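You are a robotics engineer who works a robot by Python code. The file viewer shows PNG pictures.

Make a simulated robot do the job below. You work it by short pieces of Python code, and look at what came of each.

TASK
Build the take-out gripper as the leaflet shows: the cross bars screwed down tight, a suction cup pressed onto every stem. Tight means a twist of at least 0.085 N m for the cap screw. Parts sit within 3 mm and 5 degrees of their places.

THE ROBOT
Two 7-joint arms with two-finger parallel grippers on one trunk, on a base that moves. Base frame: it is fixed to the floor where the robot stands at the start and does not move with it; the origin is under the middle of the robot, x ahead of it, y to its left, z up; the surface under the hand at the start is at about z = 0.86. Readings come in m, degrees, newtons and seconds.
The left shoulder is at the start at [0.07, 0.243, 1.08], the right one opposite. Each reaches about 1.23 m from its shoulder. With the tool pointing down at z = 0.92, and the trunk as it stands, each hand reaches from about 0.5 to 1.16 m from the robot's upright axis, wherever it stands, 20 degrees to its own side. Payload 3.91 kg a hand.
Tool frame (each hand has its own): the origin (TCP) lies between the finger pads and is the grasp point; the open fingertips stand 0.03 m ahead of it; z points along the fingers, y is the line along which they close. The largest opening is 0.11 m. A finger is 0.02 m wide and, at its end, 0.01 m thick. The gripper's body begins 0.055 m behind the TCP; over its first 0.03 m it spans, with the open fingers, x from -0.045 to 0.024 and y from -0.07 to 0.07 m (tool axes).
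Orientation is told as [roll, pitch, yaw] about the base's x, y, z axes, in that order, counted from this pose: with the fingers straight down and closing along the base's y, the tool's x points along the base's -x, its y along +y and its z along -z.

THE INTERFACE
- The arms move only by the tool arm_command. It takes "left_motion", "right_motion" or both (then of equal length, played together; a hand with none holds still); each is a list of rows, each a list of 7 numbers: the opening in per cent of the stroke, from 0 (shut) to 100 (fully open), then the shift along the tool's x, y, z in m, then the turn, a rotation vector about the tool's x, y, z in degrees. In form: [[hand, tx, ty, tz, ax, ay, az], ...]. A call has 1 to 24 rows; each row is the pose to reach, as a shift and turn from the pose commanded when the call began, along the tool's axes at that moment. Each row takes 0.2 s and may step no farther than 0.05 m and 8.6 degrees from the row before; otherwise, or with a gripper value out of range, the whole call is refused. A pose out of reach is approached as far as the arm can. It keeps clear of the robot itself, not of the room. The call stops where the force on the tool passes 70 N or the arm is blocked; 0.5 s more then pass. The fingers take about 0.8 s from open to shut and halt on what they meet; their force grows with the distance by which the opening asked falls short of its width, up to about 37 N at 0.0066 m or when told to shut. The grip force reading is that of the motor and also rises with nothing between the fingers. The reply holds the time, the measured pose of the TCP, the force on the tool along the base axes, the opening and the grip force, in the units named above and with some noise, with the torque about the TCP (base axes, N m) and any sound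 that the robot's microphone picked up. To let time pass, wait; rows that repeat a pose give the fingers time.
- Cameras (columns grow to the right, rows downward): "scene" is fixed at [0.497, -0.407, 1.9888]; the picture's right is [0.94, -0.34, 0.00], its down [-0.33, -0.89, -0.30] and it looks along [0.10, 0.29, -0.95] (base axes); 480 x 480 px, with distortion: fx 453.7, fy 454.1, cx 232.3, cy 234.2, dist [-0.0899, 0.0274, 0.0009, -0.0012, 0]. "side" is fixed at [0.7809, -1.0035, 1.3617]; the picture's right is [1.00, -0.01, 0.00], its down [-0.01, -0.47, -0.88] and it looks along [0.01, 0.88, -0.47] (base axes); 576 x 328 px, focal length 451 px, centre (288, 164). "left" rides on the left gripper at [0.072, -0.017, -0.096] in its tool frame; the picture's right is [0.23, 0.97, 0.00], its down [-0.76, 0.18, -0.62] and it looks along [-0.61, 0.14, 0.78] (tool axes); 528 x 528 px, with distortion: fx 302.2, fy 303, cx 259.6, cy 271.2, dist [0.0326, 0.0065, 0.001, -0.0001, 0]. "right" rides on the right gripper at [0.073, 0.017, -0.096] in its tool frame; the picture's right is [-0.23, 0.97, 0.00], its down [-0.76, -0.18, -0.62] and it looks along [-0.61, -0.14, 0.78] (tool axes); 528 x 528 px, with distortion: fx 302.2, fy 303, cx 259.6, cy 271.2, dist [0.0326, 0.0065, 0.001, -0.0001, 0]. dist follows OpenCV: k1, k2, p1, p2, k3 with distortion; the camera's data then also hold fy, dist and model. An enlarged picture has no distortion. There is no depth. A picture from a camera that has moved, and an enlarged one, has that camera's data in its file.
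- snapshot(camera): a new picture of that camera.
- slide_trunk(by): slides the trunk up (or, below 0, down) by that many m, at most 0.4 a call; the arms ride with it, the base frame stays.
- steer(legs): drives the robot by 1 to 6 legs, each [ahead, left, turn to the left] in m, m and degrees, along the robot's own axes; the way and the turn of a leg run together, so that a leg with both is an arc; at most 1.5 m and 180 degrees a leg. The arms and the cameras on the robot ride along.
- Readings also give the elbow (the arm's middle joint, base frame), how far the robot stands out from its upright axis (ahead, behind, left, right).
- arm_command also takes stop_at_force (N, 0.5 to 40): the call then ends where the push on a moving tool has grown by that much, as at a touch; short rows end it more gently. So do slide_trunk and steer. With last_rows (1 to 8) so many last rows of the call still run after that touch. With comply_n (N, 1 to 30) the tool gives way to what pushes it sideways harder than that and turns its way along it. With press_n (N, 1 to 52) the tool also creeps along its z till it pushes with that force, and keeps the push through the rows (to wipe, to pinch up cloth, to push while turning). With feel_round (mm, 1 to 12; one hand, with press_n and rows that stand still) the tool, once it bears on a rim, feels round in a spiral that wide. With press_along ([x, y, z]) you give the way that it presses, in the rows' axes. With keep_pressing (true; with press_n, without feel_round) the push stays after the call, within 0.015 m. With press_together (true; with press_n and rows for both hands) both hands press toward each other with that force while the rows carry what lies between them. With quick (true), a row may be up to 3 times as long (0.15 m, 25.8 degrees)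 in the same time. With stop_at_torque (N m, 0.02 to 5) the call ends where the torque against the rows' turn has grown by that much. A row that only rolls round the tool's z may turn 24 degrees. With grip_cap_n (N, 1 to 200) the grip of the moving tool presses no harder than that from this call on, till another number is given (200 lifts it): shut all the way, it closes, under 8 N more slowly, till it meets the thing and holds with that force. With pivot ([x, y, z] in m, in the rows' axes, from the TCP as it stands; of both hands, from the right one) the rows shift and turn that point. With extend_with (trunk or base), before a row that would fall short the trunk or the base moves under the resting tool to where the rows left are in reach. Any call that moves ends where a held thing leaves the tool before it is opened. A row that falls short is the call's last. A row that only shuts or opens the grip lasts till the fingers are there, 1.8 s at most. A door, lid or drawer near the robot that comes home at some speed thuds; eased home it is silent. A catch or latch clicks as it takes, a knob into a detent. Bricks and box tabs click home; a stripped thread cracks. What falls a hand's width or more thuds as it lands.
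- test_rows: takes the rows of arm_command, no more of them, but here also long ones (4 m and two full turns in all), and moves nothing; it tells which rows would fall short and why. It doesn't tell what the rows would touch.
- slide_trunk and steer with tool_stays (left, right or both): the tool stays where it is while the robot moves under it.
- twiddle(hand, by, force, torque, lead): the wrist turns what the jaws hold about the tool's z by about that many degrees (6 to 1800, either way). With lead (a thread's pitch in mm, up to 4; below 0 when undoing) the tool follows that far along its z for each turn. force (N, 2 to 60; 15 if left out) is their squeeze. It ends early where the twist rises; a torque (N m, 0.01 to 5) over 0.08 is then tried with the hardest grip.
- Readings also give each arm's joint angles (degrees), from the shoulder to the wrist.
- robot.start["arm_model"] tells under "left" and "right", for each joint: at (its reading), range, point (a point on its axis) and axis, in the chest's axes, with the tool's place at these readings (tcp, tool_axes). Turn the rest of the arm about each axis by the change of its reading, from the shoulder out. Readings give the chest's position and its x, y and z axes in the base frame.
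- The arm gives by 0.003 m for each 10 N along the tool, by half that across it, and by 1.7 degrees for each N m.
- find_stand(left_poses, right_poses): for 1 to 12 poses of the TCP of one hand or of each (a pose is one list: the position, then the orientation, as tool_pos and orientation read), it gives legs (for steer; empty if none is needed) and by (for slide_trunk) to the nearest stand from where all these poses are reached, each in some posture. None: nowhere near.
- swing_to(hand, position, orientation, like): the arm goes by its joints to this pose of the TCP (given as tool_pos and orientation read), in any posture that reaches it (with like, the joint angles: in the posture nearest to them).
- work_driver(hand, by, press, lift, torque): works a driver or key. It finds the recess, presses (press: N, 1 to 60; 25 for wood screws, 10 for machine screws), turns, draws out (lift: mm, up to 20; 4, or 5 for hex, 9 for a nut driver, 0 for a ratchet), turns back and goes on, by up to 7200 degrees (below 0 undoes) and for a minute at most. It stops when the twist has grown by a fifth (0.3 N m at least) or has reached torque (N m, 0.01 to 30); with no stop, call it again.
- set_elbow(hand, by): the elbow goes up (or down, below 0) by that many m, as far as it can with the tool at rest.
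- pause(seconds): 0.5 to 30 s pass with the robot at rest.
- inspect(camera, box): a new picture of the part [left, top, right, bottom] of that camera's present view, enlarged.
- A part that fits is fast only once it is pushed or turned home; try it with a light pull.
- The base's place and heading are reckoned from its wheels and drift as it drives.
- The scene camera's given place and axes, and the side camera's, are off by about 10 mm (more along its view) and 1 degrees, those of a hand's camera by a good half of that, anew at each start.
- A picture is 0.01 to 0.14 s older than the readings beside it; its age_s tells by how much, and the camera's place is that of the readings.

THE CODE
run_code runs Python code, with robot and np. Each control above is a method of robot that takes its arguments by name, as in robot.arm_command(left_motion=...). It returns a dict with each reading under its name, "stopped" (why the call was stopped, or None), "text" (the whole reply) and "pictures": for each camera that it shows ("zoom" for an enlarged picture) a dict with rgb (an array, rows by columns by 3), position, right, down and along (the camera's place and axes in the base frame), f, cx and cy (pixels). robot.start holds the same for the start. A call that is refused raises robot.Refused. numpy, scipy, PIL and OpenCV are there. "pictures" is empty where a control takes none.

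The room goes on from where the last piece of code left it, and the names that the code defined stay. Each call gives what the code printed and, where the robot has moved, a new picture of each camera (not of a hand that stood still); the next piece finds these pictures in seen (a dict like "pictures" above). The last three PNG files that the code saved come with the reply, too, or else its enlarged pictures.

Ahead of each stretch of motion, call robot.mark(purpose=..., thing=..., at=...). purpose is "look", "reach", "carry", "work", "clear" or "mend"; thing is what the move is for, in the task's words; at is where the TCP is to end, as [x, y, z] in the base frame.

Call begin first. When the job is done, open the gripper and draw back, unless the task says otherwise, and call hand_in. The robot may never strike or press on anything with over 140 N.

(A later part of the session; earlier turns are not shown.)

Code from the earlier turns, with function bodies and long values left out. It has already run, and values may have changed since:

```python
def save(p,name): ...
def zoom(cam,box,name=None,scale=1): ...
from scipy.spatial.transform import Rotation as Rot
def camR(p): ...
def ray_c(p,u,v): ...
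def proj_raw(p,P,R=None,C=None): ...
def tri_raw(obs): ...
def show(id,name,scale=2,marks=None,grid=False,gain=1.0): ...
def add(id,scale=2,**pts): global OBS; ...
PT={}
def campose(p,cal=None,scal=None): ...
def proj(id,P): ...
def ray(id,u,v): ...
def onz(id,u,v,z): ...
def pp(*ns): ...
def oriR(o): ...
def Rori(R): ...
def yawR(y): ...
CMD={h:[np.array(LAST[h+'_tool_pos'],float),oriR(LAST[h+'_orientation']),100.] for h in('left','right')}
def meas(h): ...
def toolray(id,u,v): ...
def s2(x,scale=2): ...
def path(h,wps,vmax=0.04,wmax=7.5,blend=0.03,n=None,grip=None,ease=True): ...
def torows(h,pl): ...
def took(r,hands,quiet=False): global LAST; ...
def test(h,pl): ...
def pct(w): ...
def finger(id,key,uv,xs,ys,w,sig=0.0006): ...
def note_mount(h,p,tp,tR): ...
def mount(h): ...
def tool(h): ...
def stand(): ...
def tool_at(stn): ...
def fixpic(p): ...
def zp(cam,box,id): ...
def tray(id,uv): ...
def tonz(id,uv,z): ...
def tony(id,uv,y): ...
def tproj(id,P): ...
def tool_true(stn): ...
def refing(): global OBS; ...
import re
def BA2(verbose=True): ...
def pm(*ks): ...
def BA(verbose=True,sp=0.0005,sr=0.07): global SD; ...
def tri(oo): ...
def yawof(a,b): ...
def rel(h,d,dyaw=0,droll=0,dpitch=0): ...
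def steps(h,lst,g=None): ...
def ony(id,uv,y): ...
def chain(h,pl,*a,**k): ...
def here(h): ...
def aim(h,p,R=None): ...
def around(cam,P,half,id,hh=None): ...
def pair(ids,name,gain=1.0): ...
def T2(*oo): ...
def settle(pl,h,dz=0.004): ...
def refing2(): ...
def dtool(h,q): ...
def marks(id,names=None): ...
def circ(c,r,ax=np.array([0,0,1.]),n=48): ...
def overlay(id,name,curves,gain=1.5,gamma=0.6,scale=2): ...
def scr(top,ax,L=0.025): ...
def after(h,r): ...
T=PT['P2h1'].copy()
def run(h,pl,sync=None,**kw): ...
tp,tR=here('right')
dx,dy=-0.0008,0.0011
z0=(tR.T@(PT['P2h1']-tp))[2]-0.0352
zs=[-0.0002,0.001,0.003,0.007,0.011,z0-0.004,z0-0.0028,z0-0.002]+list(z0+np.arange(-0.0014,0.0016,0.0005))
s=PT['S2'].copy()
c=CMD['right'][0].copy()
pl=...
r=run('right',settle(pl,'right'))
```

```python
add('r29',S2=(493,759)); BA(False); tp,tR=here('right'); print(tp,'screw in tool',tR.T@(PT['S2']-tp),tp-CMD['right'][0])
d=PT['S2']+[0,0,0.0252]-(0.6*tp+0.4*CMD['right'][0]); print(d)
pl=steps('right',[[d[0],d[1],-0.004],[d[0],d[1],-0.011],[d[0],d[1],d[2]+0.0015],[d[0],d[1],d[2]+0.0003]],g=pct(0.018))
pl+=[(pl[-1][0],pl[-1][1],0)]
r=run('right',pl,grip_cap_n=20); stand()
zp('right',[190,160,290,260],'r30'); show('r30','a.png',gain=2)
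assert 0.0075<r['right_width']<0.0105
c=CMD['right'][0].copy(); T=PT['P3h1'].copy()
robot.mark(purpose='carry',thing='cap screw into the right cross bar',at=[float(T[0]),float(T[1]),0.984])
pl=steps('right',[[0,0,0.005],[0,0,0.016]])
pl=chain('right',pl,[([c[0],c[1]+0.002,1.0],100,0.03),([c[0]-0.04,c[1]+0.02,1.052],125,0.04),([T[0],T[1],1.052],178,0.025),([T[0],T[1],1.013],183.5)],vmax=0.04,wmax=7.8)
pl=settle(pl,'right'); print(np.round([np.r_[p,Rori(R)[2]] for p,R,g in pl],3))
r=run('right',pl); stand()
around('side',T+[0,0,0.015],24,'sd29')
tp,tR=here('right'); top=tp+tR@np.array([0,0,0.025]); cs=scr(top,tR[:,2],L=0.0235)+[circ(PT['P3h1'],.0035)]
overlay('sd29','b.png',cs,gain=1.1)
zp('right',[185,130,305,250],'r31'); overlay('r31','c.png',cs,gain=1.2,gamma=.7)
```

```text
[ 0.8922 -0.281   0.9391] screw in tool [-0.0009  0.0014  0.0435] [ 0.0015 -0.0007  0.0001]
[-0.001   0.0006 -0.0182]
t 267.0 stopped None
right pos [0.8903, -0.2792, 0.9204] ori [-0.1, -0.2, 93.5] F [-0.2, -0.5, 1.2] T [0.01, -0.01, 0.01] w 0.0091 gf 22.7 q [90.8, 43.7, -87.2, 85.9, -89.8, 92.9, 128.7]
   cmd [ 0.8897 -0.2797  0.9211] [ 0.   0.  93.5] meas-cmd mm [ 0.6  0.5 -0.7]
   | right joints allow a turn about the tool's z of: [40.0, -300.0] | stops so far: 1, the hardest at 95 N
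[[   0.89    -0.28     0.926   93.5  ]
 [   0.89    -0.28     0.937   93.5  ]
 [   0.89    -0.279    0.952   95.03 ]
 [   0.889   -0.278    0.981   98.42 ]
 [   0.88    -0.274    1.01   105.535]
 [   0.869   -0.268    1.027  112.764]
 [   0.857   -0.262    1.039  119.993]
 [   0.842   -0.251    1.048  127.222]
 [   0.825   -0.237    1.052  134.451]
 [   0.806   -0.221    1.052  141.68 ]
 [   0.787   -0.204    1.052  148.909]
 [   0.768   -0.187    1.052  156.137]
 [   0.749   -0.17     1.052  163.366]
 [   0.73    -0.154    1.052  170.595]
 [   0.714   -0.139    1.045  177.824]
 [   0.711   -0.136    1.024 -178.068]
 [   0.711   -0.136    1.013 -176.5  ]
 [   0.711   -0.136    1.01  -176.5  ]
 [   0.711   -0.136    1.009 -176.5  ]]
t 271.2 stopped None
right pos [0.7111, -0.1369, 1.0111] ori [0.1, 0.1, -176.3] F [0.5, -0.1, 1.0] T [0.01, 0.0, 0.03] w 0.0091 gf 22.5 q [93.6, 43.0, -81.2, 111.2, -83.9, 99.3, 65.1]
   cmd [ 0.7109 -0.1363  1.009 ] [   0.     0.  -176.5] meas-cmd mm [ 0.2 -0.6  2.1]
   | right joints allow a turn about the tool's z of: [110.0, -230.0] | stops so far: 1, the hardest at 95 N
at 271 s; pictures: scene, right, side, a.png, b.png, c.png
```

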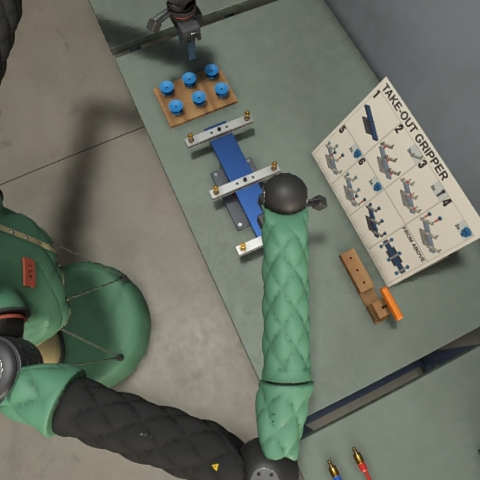

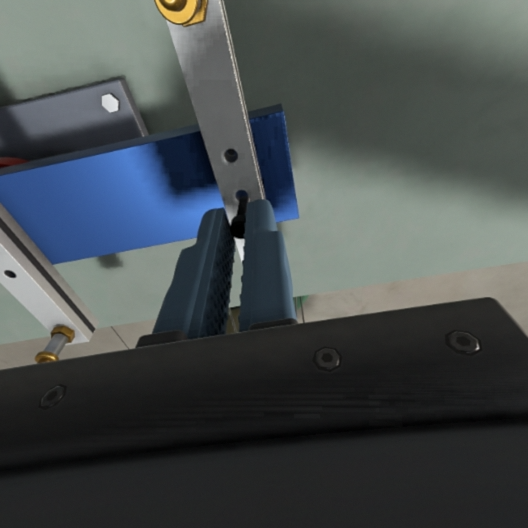

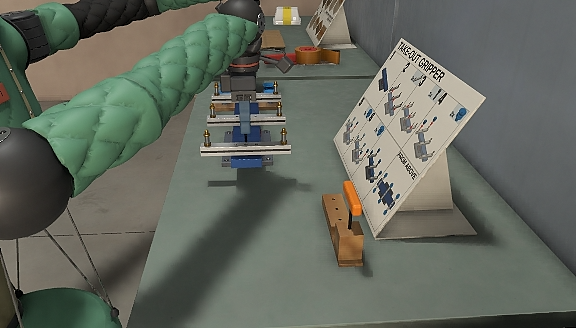

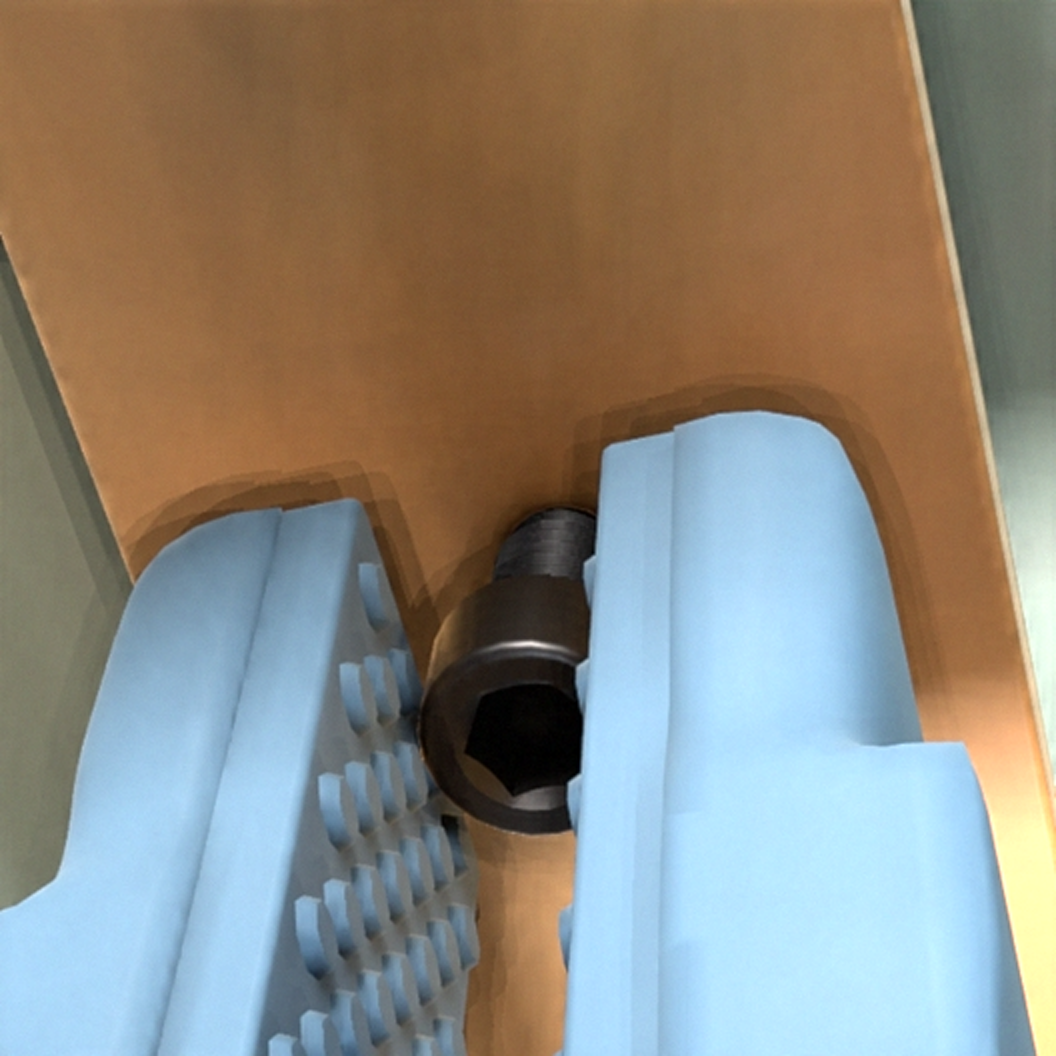

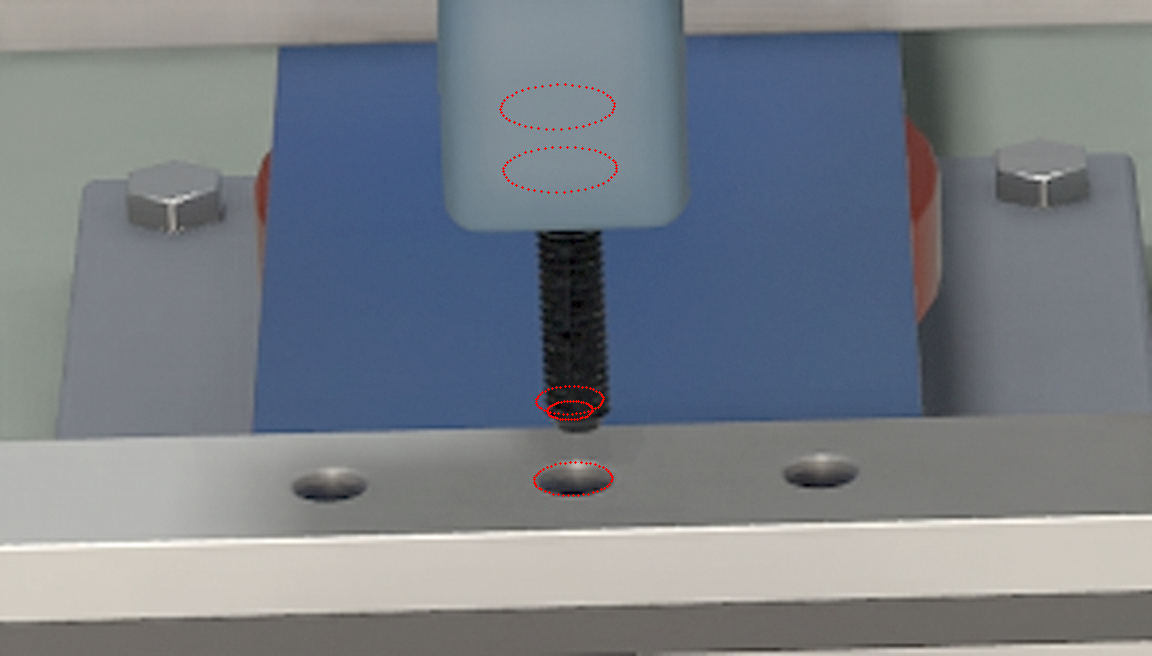

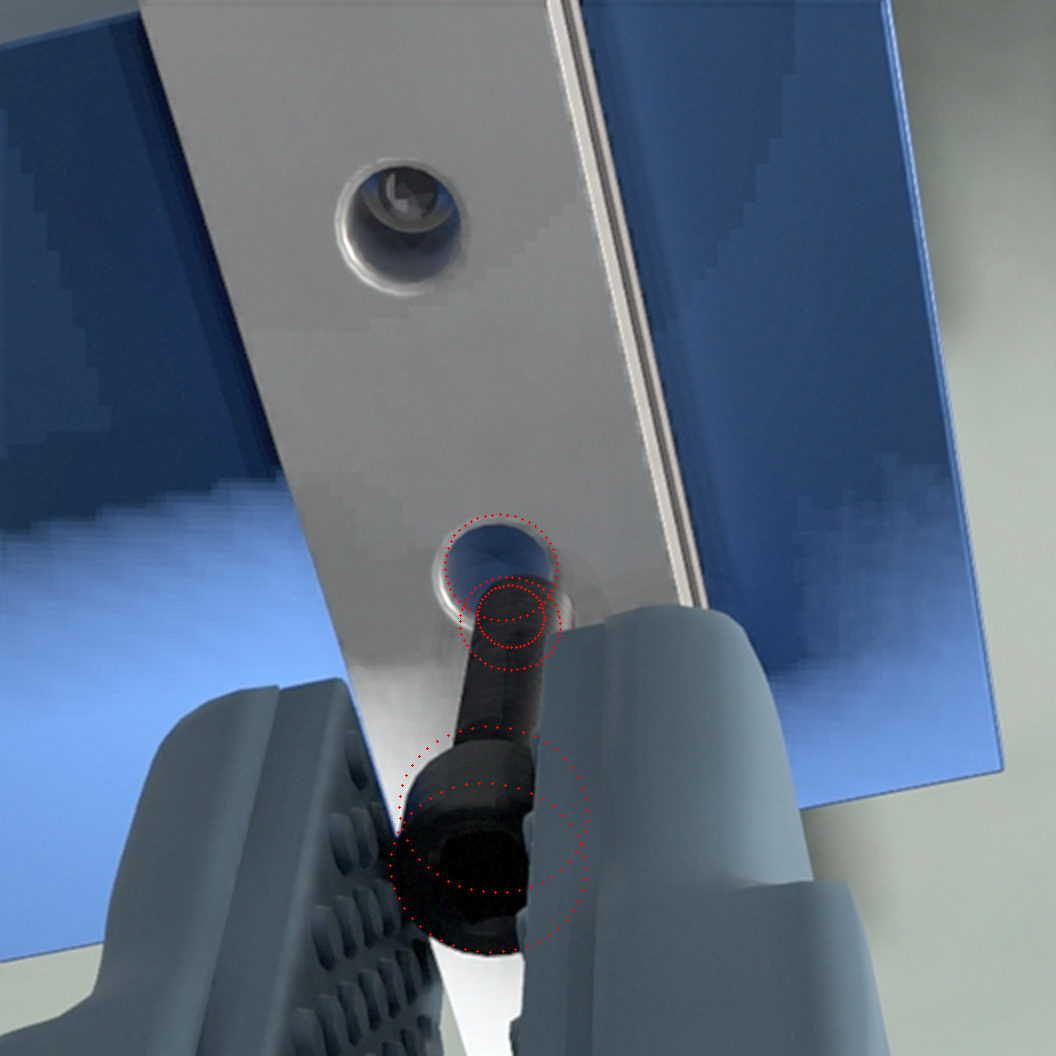

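```python
add('r31',P3h2=(402,226.5),P3h1=(496,574),D3f=(408,193),K3n=(1004,769))
add('sd29',P3h1=(574,478),P3h0=(329,484),P3h2=(821,470))
BA(False); tp,tR=here('right'); print(tp,Rori(tR),tp-CMD['right'][0])
tip=T2(('r31',(525,623)),('sd29',(577,412))); print('tip',tip,tR.T@(tip-tp),'hole-tip',PT['P3h1']-tip,'thread-tip',PT['H3']-tip,'hole in tool',tR.T@(PT['P3h1']-tp))
print([2*proj(k,tip)+.5 for k in('r31','sd29')])
```

```text
[ 0.7115 -0.1373  1.0107] [   0.0362    0.0238 -176.2775] [ 0.0006 -0.001   0.0017]
tip [ 0.7114 -0.1382  0.9564] [-0.0002  0.0008  0.0542] hole-tip [-0.0004  0.0021 -0.0076] thread-tip [-0.0003  0.0023 -0.0275] hole in tool [-0.0005 -0.0013  0.0619]
[array([524.9144, 619.0484]), array([574.6694, 410.8567])]
at 271 s; pictures: none, as the robot has not moved
```

```python
dx,dy=-0.0001,0.0017
z0=(tR.T@(PT['P3h1']-tp))[2]-0.0352
zs=[0.0015,0.004,0.007,0.011,0.0155,0.020,z0-0.004,z0-0.0028,z0-0.002]+list(z0+np.arange(-0.0014,0.0016,0.0005))
pl=steps('right',[[dx,dy,-z] for z in zs])
r=run('right',pl,stop_at_force=3); stand()
zp('right',[180,120,320,260],'r32'); show('r32','a.png',gain=1.6); pm('r32')
around('side',T+[0,0,0.01],24,'sd30'); show('sd30','b.png',gain=1.3)
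```

```text
t 272.6 stopped stopped in row 4 (right hand): the force on the tool changed by as much as was asked; the commanded pose now lies on the row's line, as far along as the tool got
right pos [0.7119, -0.1367, 1.0052] ori [0.1, 0.1, -176.3] F [0.1, 0.4, 0.1] T [0.01, 0.01, -0.03] w 0.009 gf 22.2 q [93.2, 43.0, -81.3, 111.3, -84.3, 99.0, 65.2]
   cmd [ 0.7108 -0.1346  1.0052] [   0.     0.  -176.5] meas-cmd mm [ 1.1 -2.1  0. ]
   | right joints allow a turn about the tool's z of: [110.0, -230.0] | stops so far: 1, the hardest at 95 N | stopped in row 4 (right hand): the force on the tool changed by as much as was asked; the commanded pose now lies on the row's line, as far along as the tool got
r32 [('K3n', 916, 764), ('P3h0', 542, 860), ('P3h1', 471, 599), ('P3h2', 388, 292)]
at 273 s; pictures: scene, right, side, a.png, b.png
```

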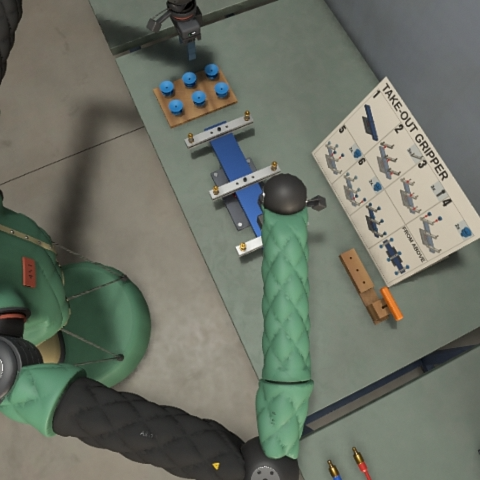

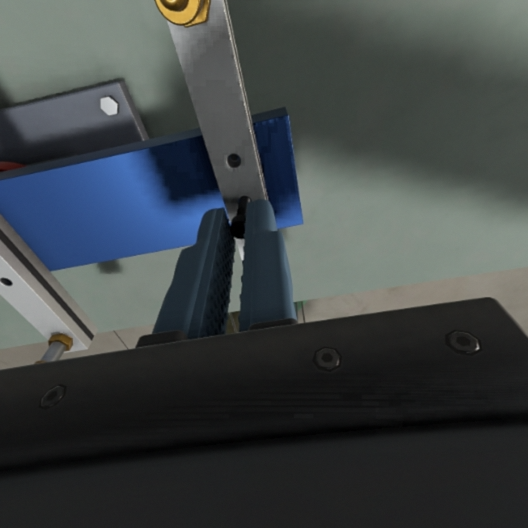

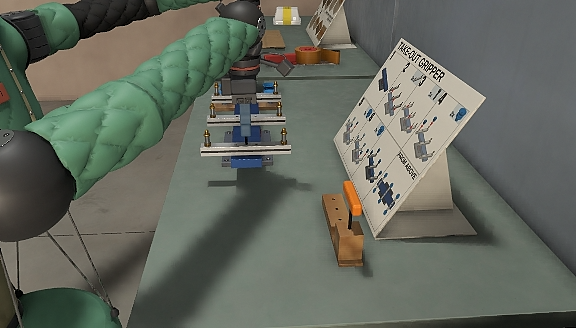

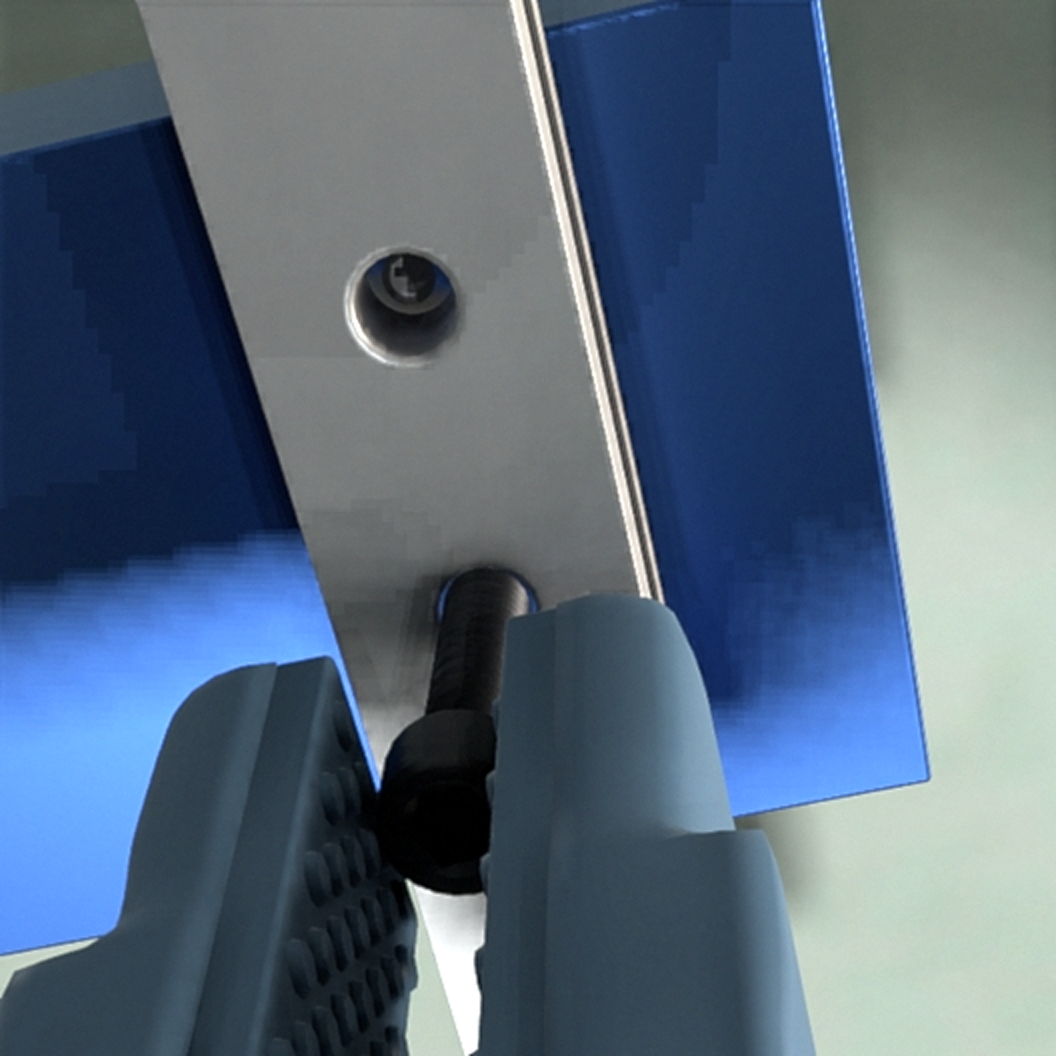

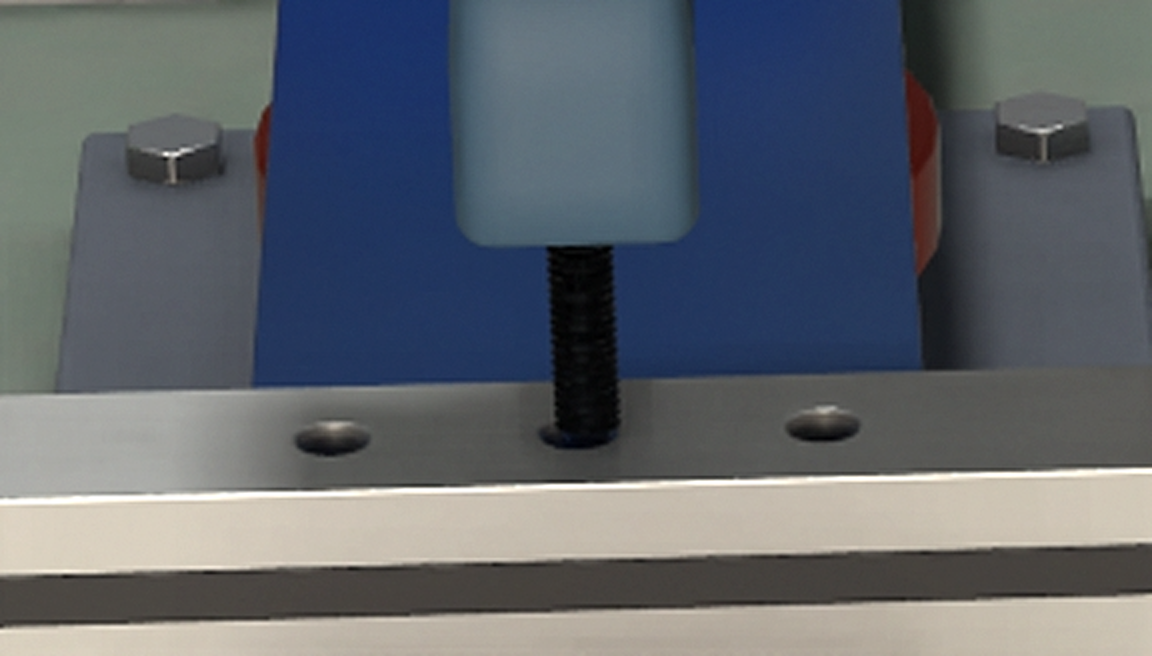

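```python
add('r32',P3h2=(406,307),K3n=(931,779)); BA(False); tp,tR=here('right'); print(tp,'hole in tool',tR.T@(PT['P3h1']-tp))
dx,dy=-0.0009,-0.0001
z0=(tR.T@(PT['P3h1']-tp))[2]-0.0354; print(z0)
zs=[0,0.001,0.003,0.007,0.0115,z0-0.0045,z0-0.003,z0-0.002]+list(z0+np.arange(-0.0014,0.0021,0.0005))
pl=steps('right',[[dx,dy,-z] for z in zs])
r=run('right',pl,stop_at_force=4.5); stand()
zp('right',[180,120,320,260],'r33'); show('r33','a.png',gain=1.6); pm('r33')
around('side',T+[0,0,0.01],24,'sd31'); show('sd31','b.png',gain=1.3)
```

```text
[ 0.7121 -0.1356  1.0043] hole in tool [-0.0014  0.0005  0.0554]
0.02004933058431977
t 275.6 stopped stopped in row 13 (right hand): the force on the tool changed by as much as was asked; the commanded pose now lies on the row's line, as far along as the tool got
right pos [0.712, -0.1366, 0.9845] ori [0.1, 0.1, -176.3] F [0.7, -2.0, -0.8] T [-0.06, -0.01, 0.0] w 0.009 gf 22.7 q [91.9, 43.1, -81.9, 111.8, -85.7, 97.9, 65.3]
   cmd [ 0.7099 -0.1347  0.9845] [   0.     0.  -176.5] meas-cmd mm [ 2.1 -1.9  0. ]
   | right joints allow a turn about the tool's z of: [110.0, -230.0] | stops so far: 1, the hardest at 95 N | stopped in row 13 (right hand): the force on the tool changed by as much as was asked; the commanded pose now lies on the row's line, as far along as the tool got
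r33 [('K3f', 816, 31), ('K3n', 946, 900), ('P3h0', 537, 1020), ('P3h1', 458, 744), ('P3h2', 364, 414)]
at 276 s; pictures: scene, right, side, a.png, b.png
```

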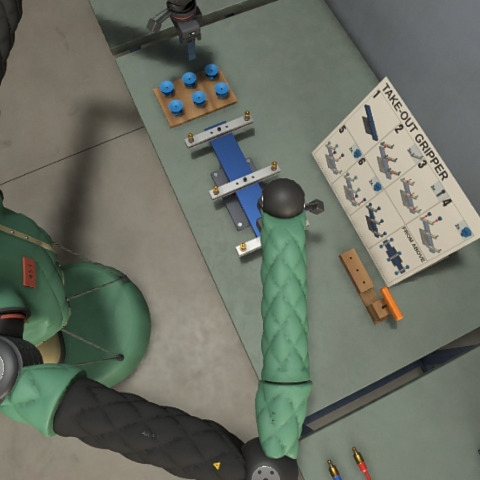

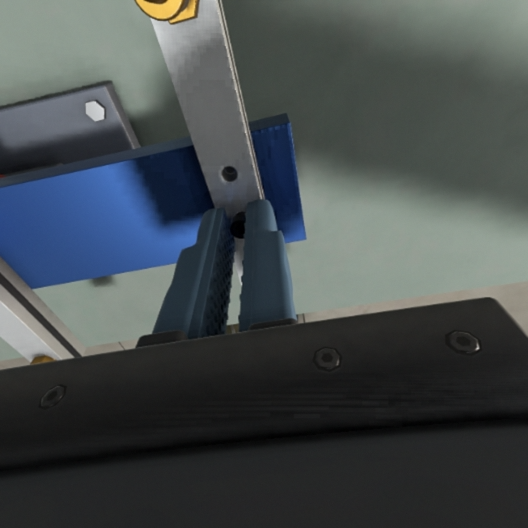

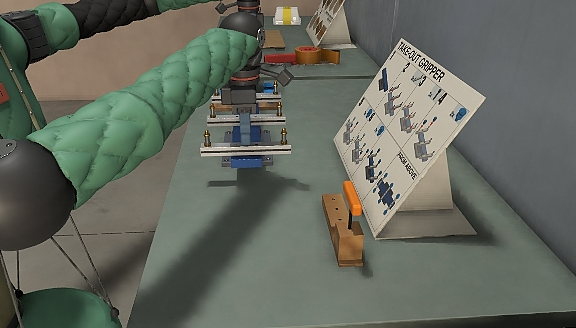

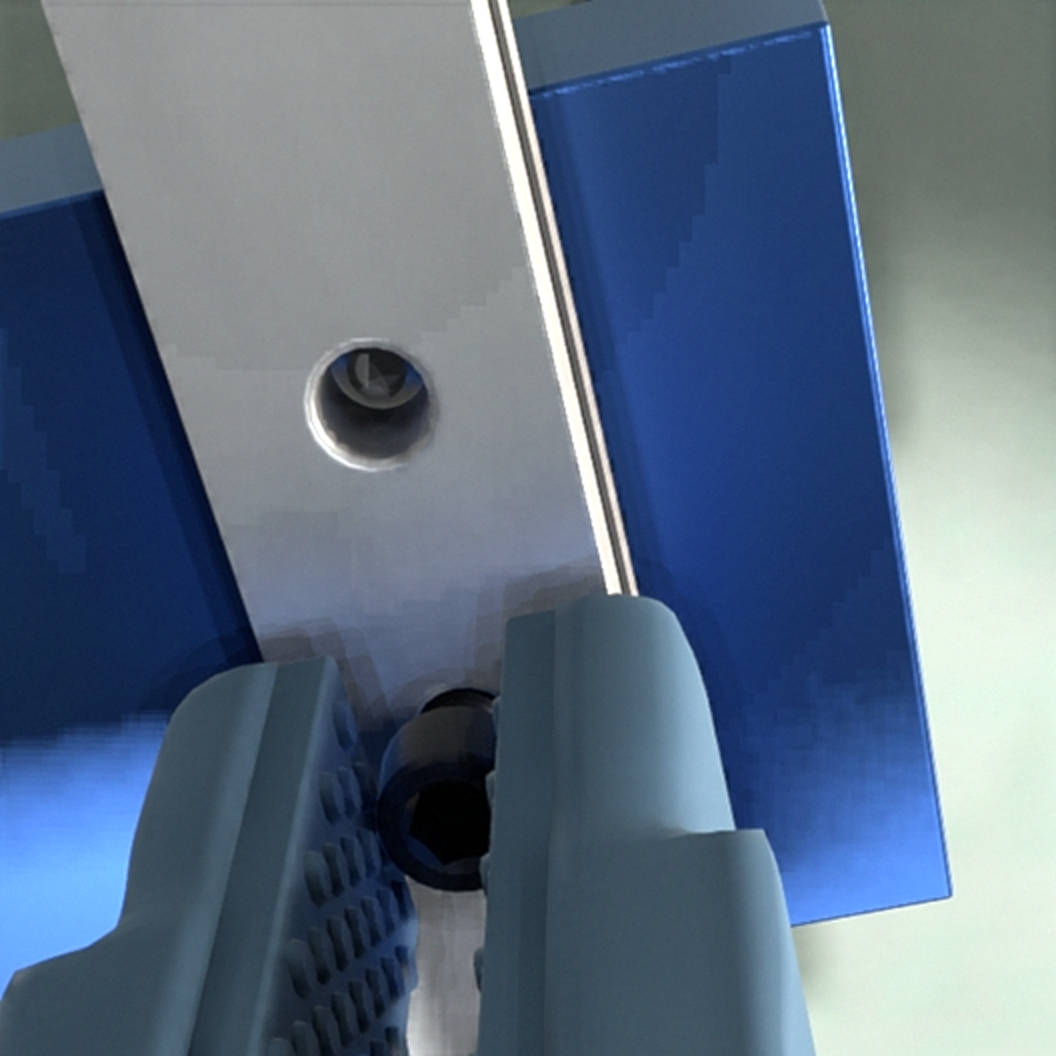

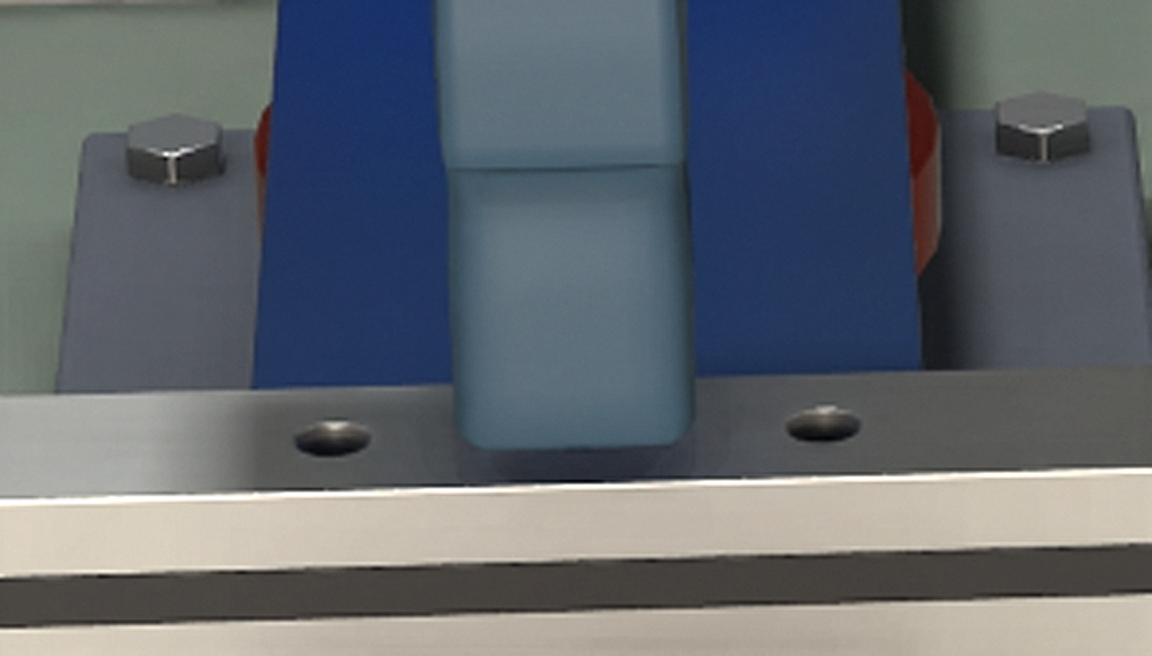

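```python
robot.mark(purpose='work',thing='cap screw in the right cross bar',at=[float(T[0]),float(T[1]),0.981])
r=robot.twiddle(hand='right',by=1300,force=15,lead=0.8); after('right',r)
zp('right',[180,150,300,270],'r34'); show('r34','a.png',gain=1.6)
around('side',T+[0,0,0.01],24,'sd32'); show('sd32','b.png',gain=1.3)
around('side',PT['Kh']+[0,0,0.025],56,'sd33',hh=56); show('sd33','c.png',gain=1.3)
```

```text
t 339.3 stopped None
right pos [0.7109, -0.1355, 0.9835] ori [-0.2, 0.4, 92.2] F [0.0, -0.8, 0.0] T [-0.02, -0.01, 0.0] w 0.0166 gf 0.0 q [75.3, 39.1, -61.6, 111.9, -94.6, 111.7, 156.7]
   cmd [ 0.7109 -0.1355  0.9835] [-0.2  0.4 92.2] meas-cmd mm [0. 0. 0.]
   | stops so far: 1, the hardest at 95 N | fingers rolled: 1170.0 | strokes: 8
at 339 s; pictures: scene, right, side, a.png, b.png, c.png
```

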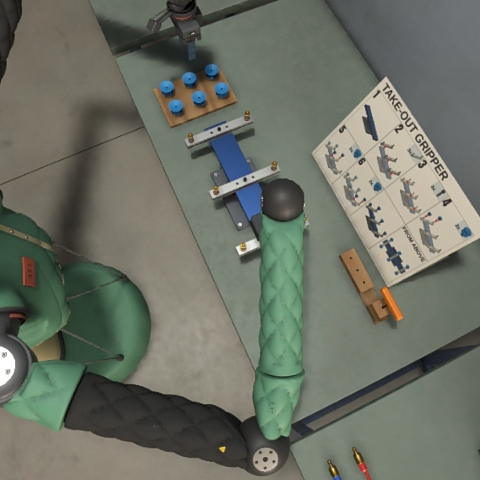

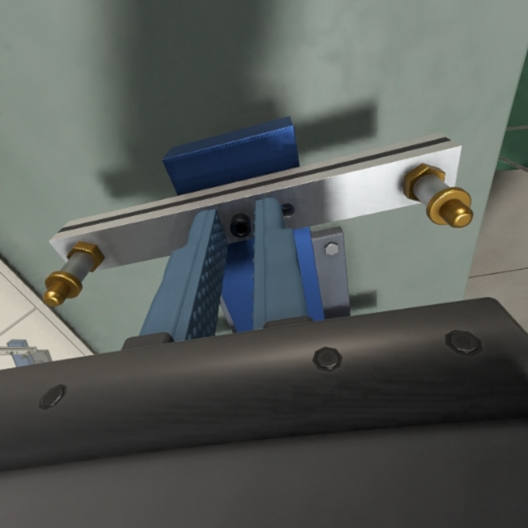

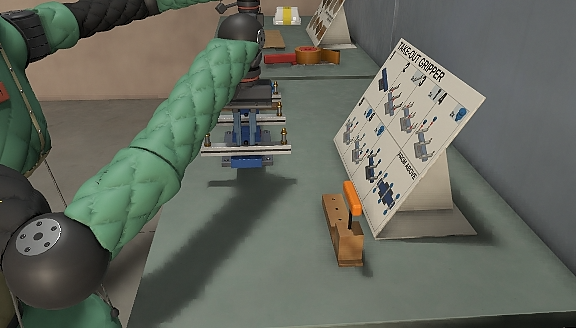

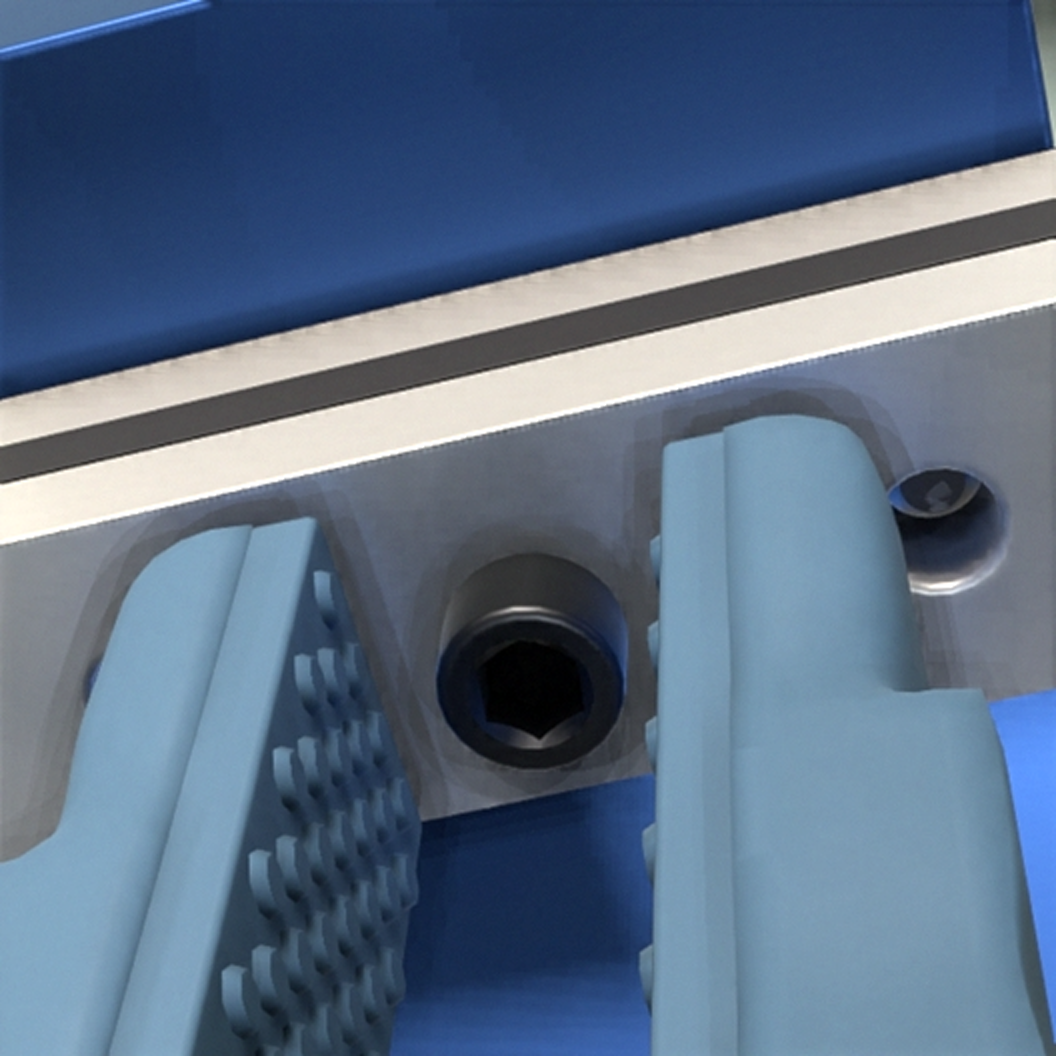

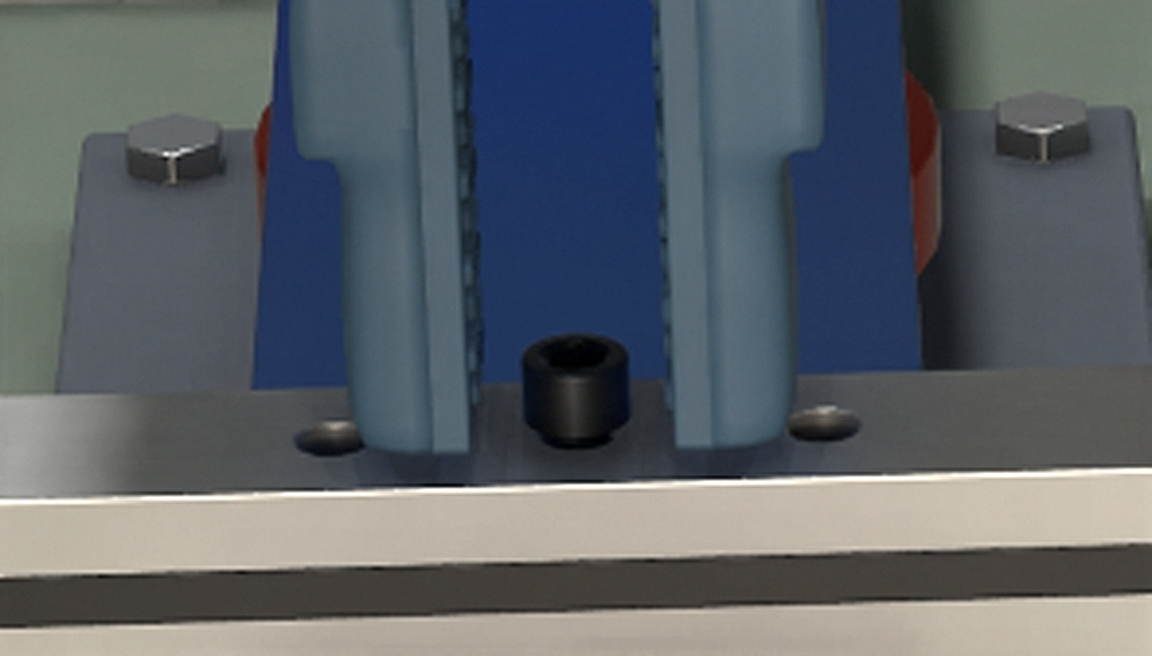

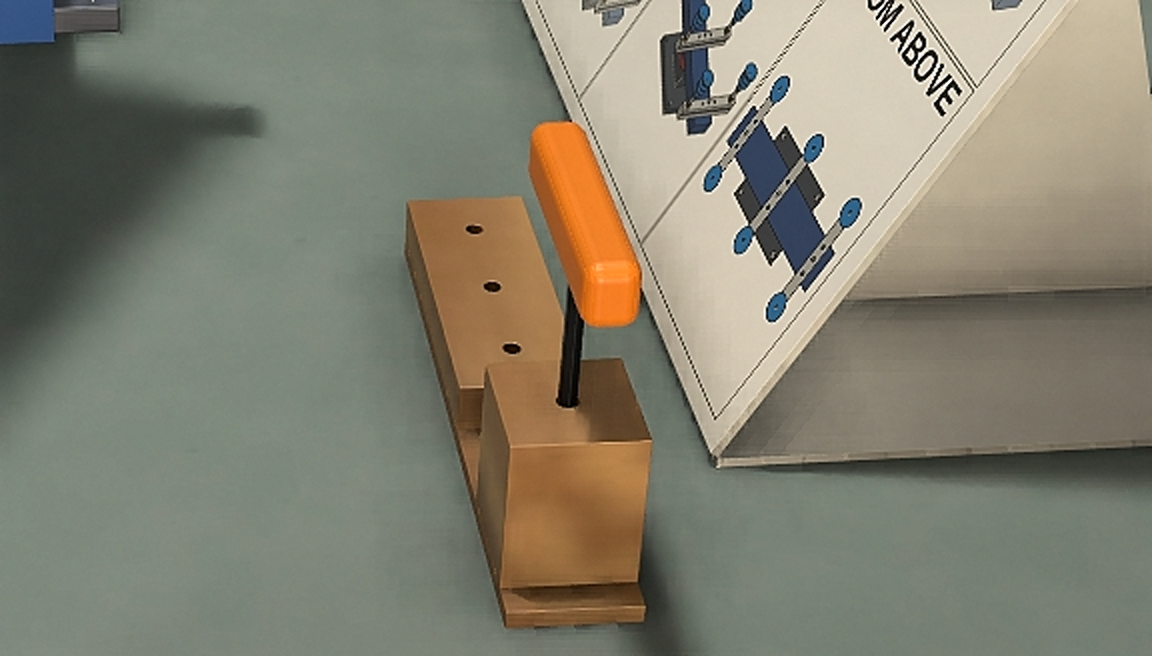

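```python
around('scene',PT['Kh']+[0,0,0.05],30,'sc16'); pp('Kh')
def boxpts(c,yaw,L=.08,W=.015,Hh=.016):
    R=Rot.from_euler('z',yaw,degrees=True).as_matrix(); out=[]
    for sx in(-1,1):
        for sz in(-1,1): out.append([c+R@np.array([sx*W/2,t,sz*Hh/2]) for t in np.linspace(-L/2,L/2,25)])
    for sy in(-1,1):
        for sz in(-1,1): out.append([c+R@np.array([t,sy*L/2,sz*Hh/2]) for t in np.linspace(-W/2,W/2,6)])
    return out
kc=np.array([PT['Kh'][0],PT['Kh'][1],0.975]); cs=boxpts(kc,3.5)
overlay('sc16','a.png',cs,gain=1.1,gamma=.9); around('side',kc-[0,0,0.02],40,'sd34',hh=30); overlay('sd34','b.png',cs,gain=1.1,gamma=.9); overlay('rk','c.png',cs,gain=1.1,gamma=.9)
```

```text
Kh [ 0.8975 -0.3901  0.9145] [0.3 0.3 0.4]
at 339 s; pictures: a.png, b.png, c.png
```

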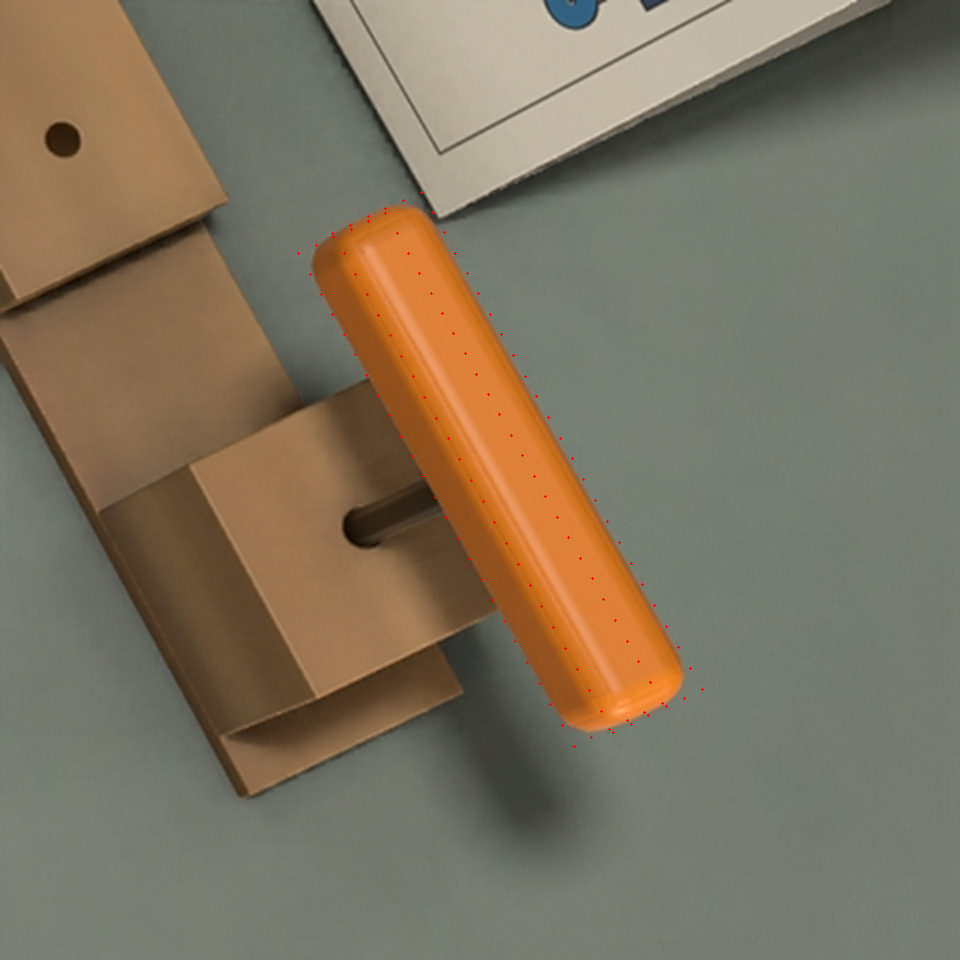

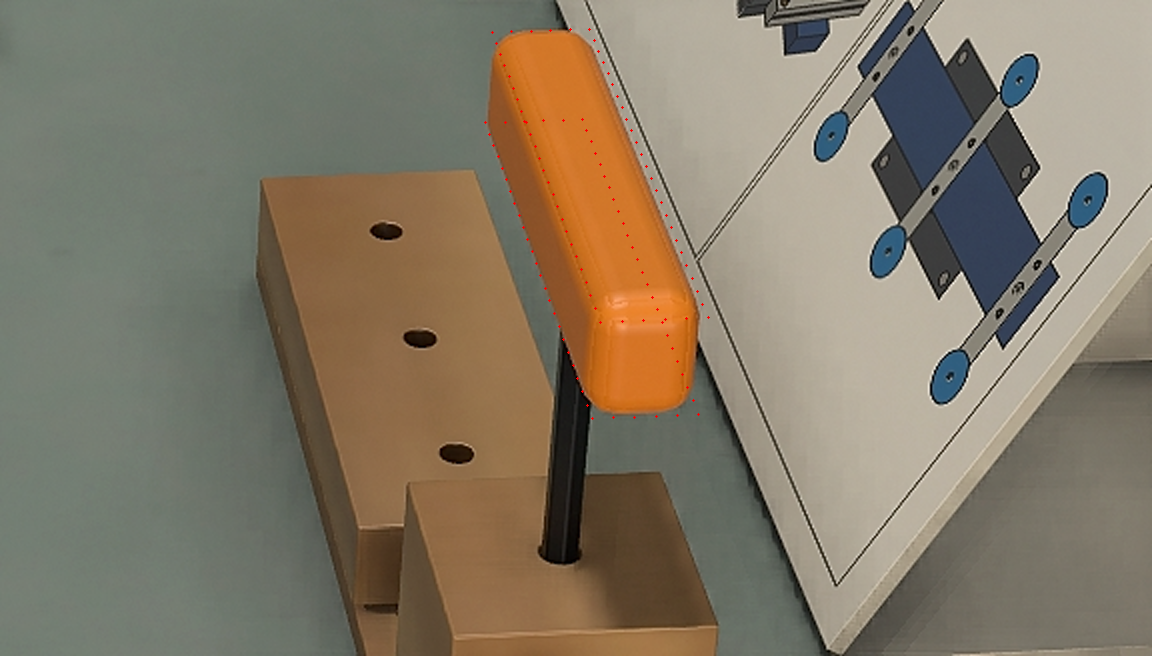

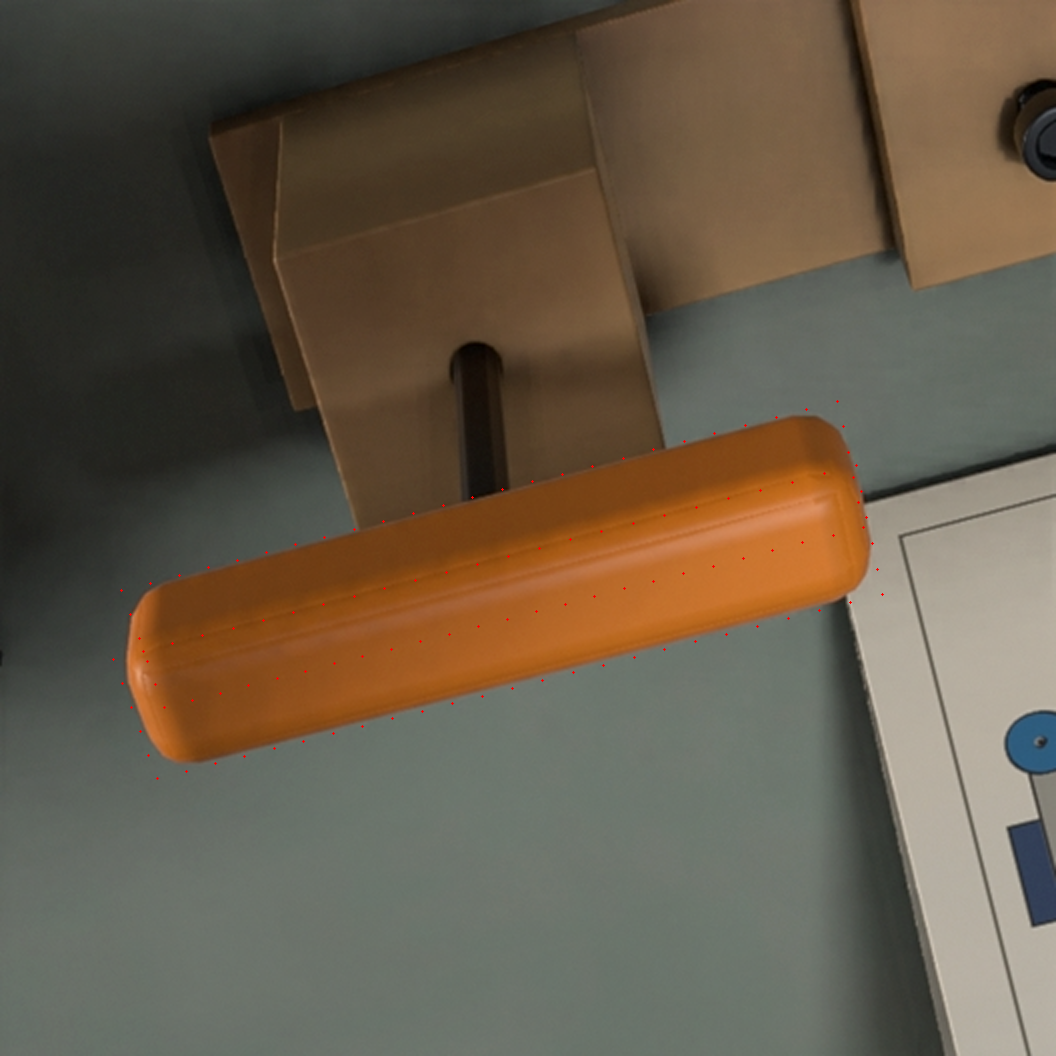

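```python
kc=np.array([0.8969,-0.3900,0.9752]); c=CMD['right'][0].copy()
robot.mark(purpose='reach',thing='hex key (T-handle)',at=[float(kc[0]),float(kc[1]),0.966])
pl=path('right',[([c[0],c[1],1.05],None,0.035),([kc[0],kc[1],1.055],93.5,0.035),([kc[0],kc[1],0.985],93.5)],grip=(pct(0.036),0.2,0.7),vmax=0.04)
r=run('right',settle(pl,'right'),grip_cap_n=200); stand()
around('side',kc-[0,0,0.02],40,'sd35',hh=30); tp,tR=here('right')
fing=[[tp+tR@np.array([0.01,sy*0.0185,z]) for z in np.linspace(-0.02,0.03,26)] for sy in(-1,1)]
overlay('sd35','b.png',fing,gain=1.1,gamma=.9)
zp('right',[130,100,370,340],'r35'); overlay('r35','a.png',boxpts(kc,3.5,W=.014,Hh=.018)+[circ(PT['Kh'],.0035)],gain=1.1,gamma=.8); pm('r35')
```

```text
t 342.7 stopped None
right pos [0.8981, -0.3903, 0.9769] ori [0.5, -0.5, 93.7] F [0.2, 0.5, 0.3] T [0.02, 0.02, 0.02] w 0.0356 gf 0.0 q [89.8, 48.8, -80.3, 81.6, -91.2, 99.2, 118.8]
   cmd [ 0.8969 -0.39    0.981 ] [ 0.   0.  93.5] meas-cmd mm [ 1.2 -0.3 -4.1]
   | right joints allow a turn about the tool's z of: [50.0, -290.0] | stops so far: 1, the hardest at 95 N
r35 [('S1', 681, 1028), ('S2', 651, 909), ('S3', 614, 767), ('W1f', 601, 1044), ('W1n', 779, 1017), ('W3f', 476, 645), ('W3n', 705, 601), ('Kh', 504, 408), ('Q1n', 687, 517)]
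at 343 s; pictures: scene, right, side, b.png, a.png
```

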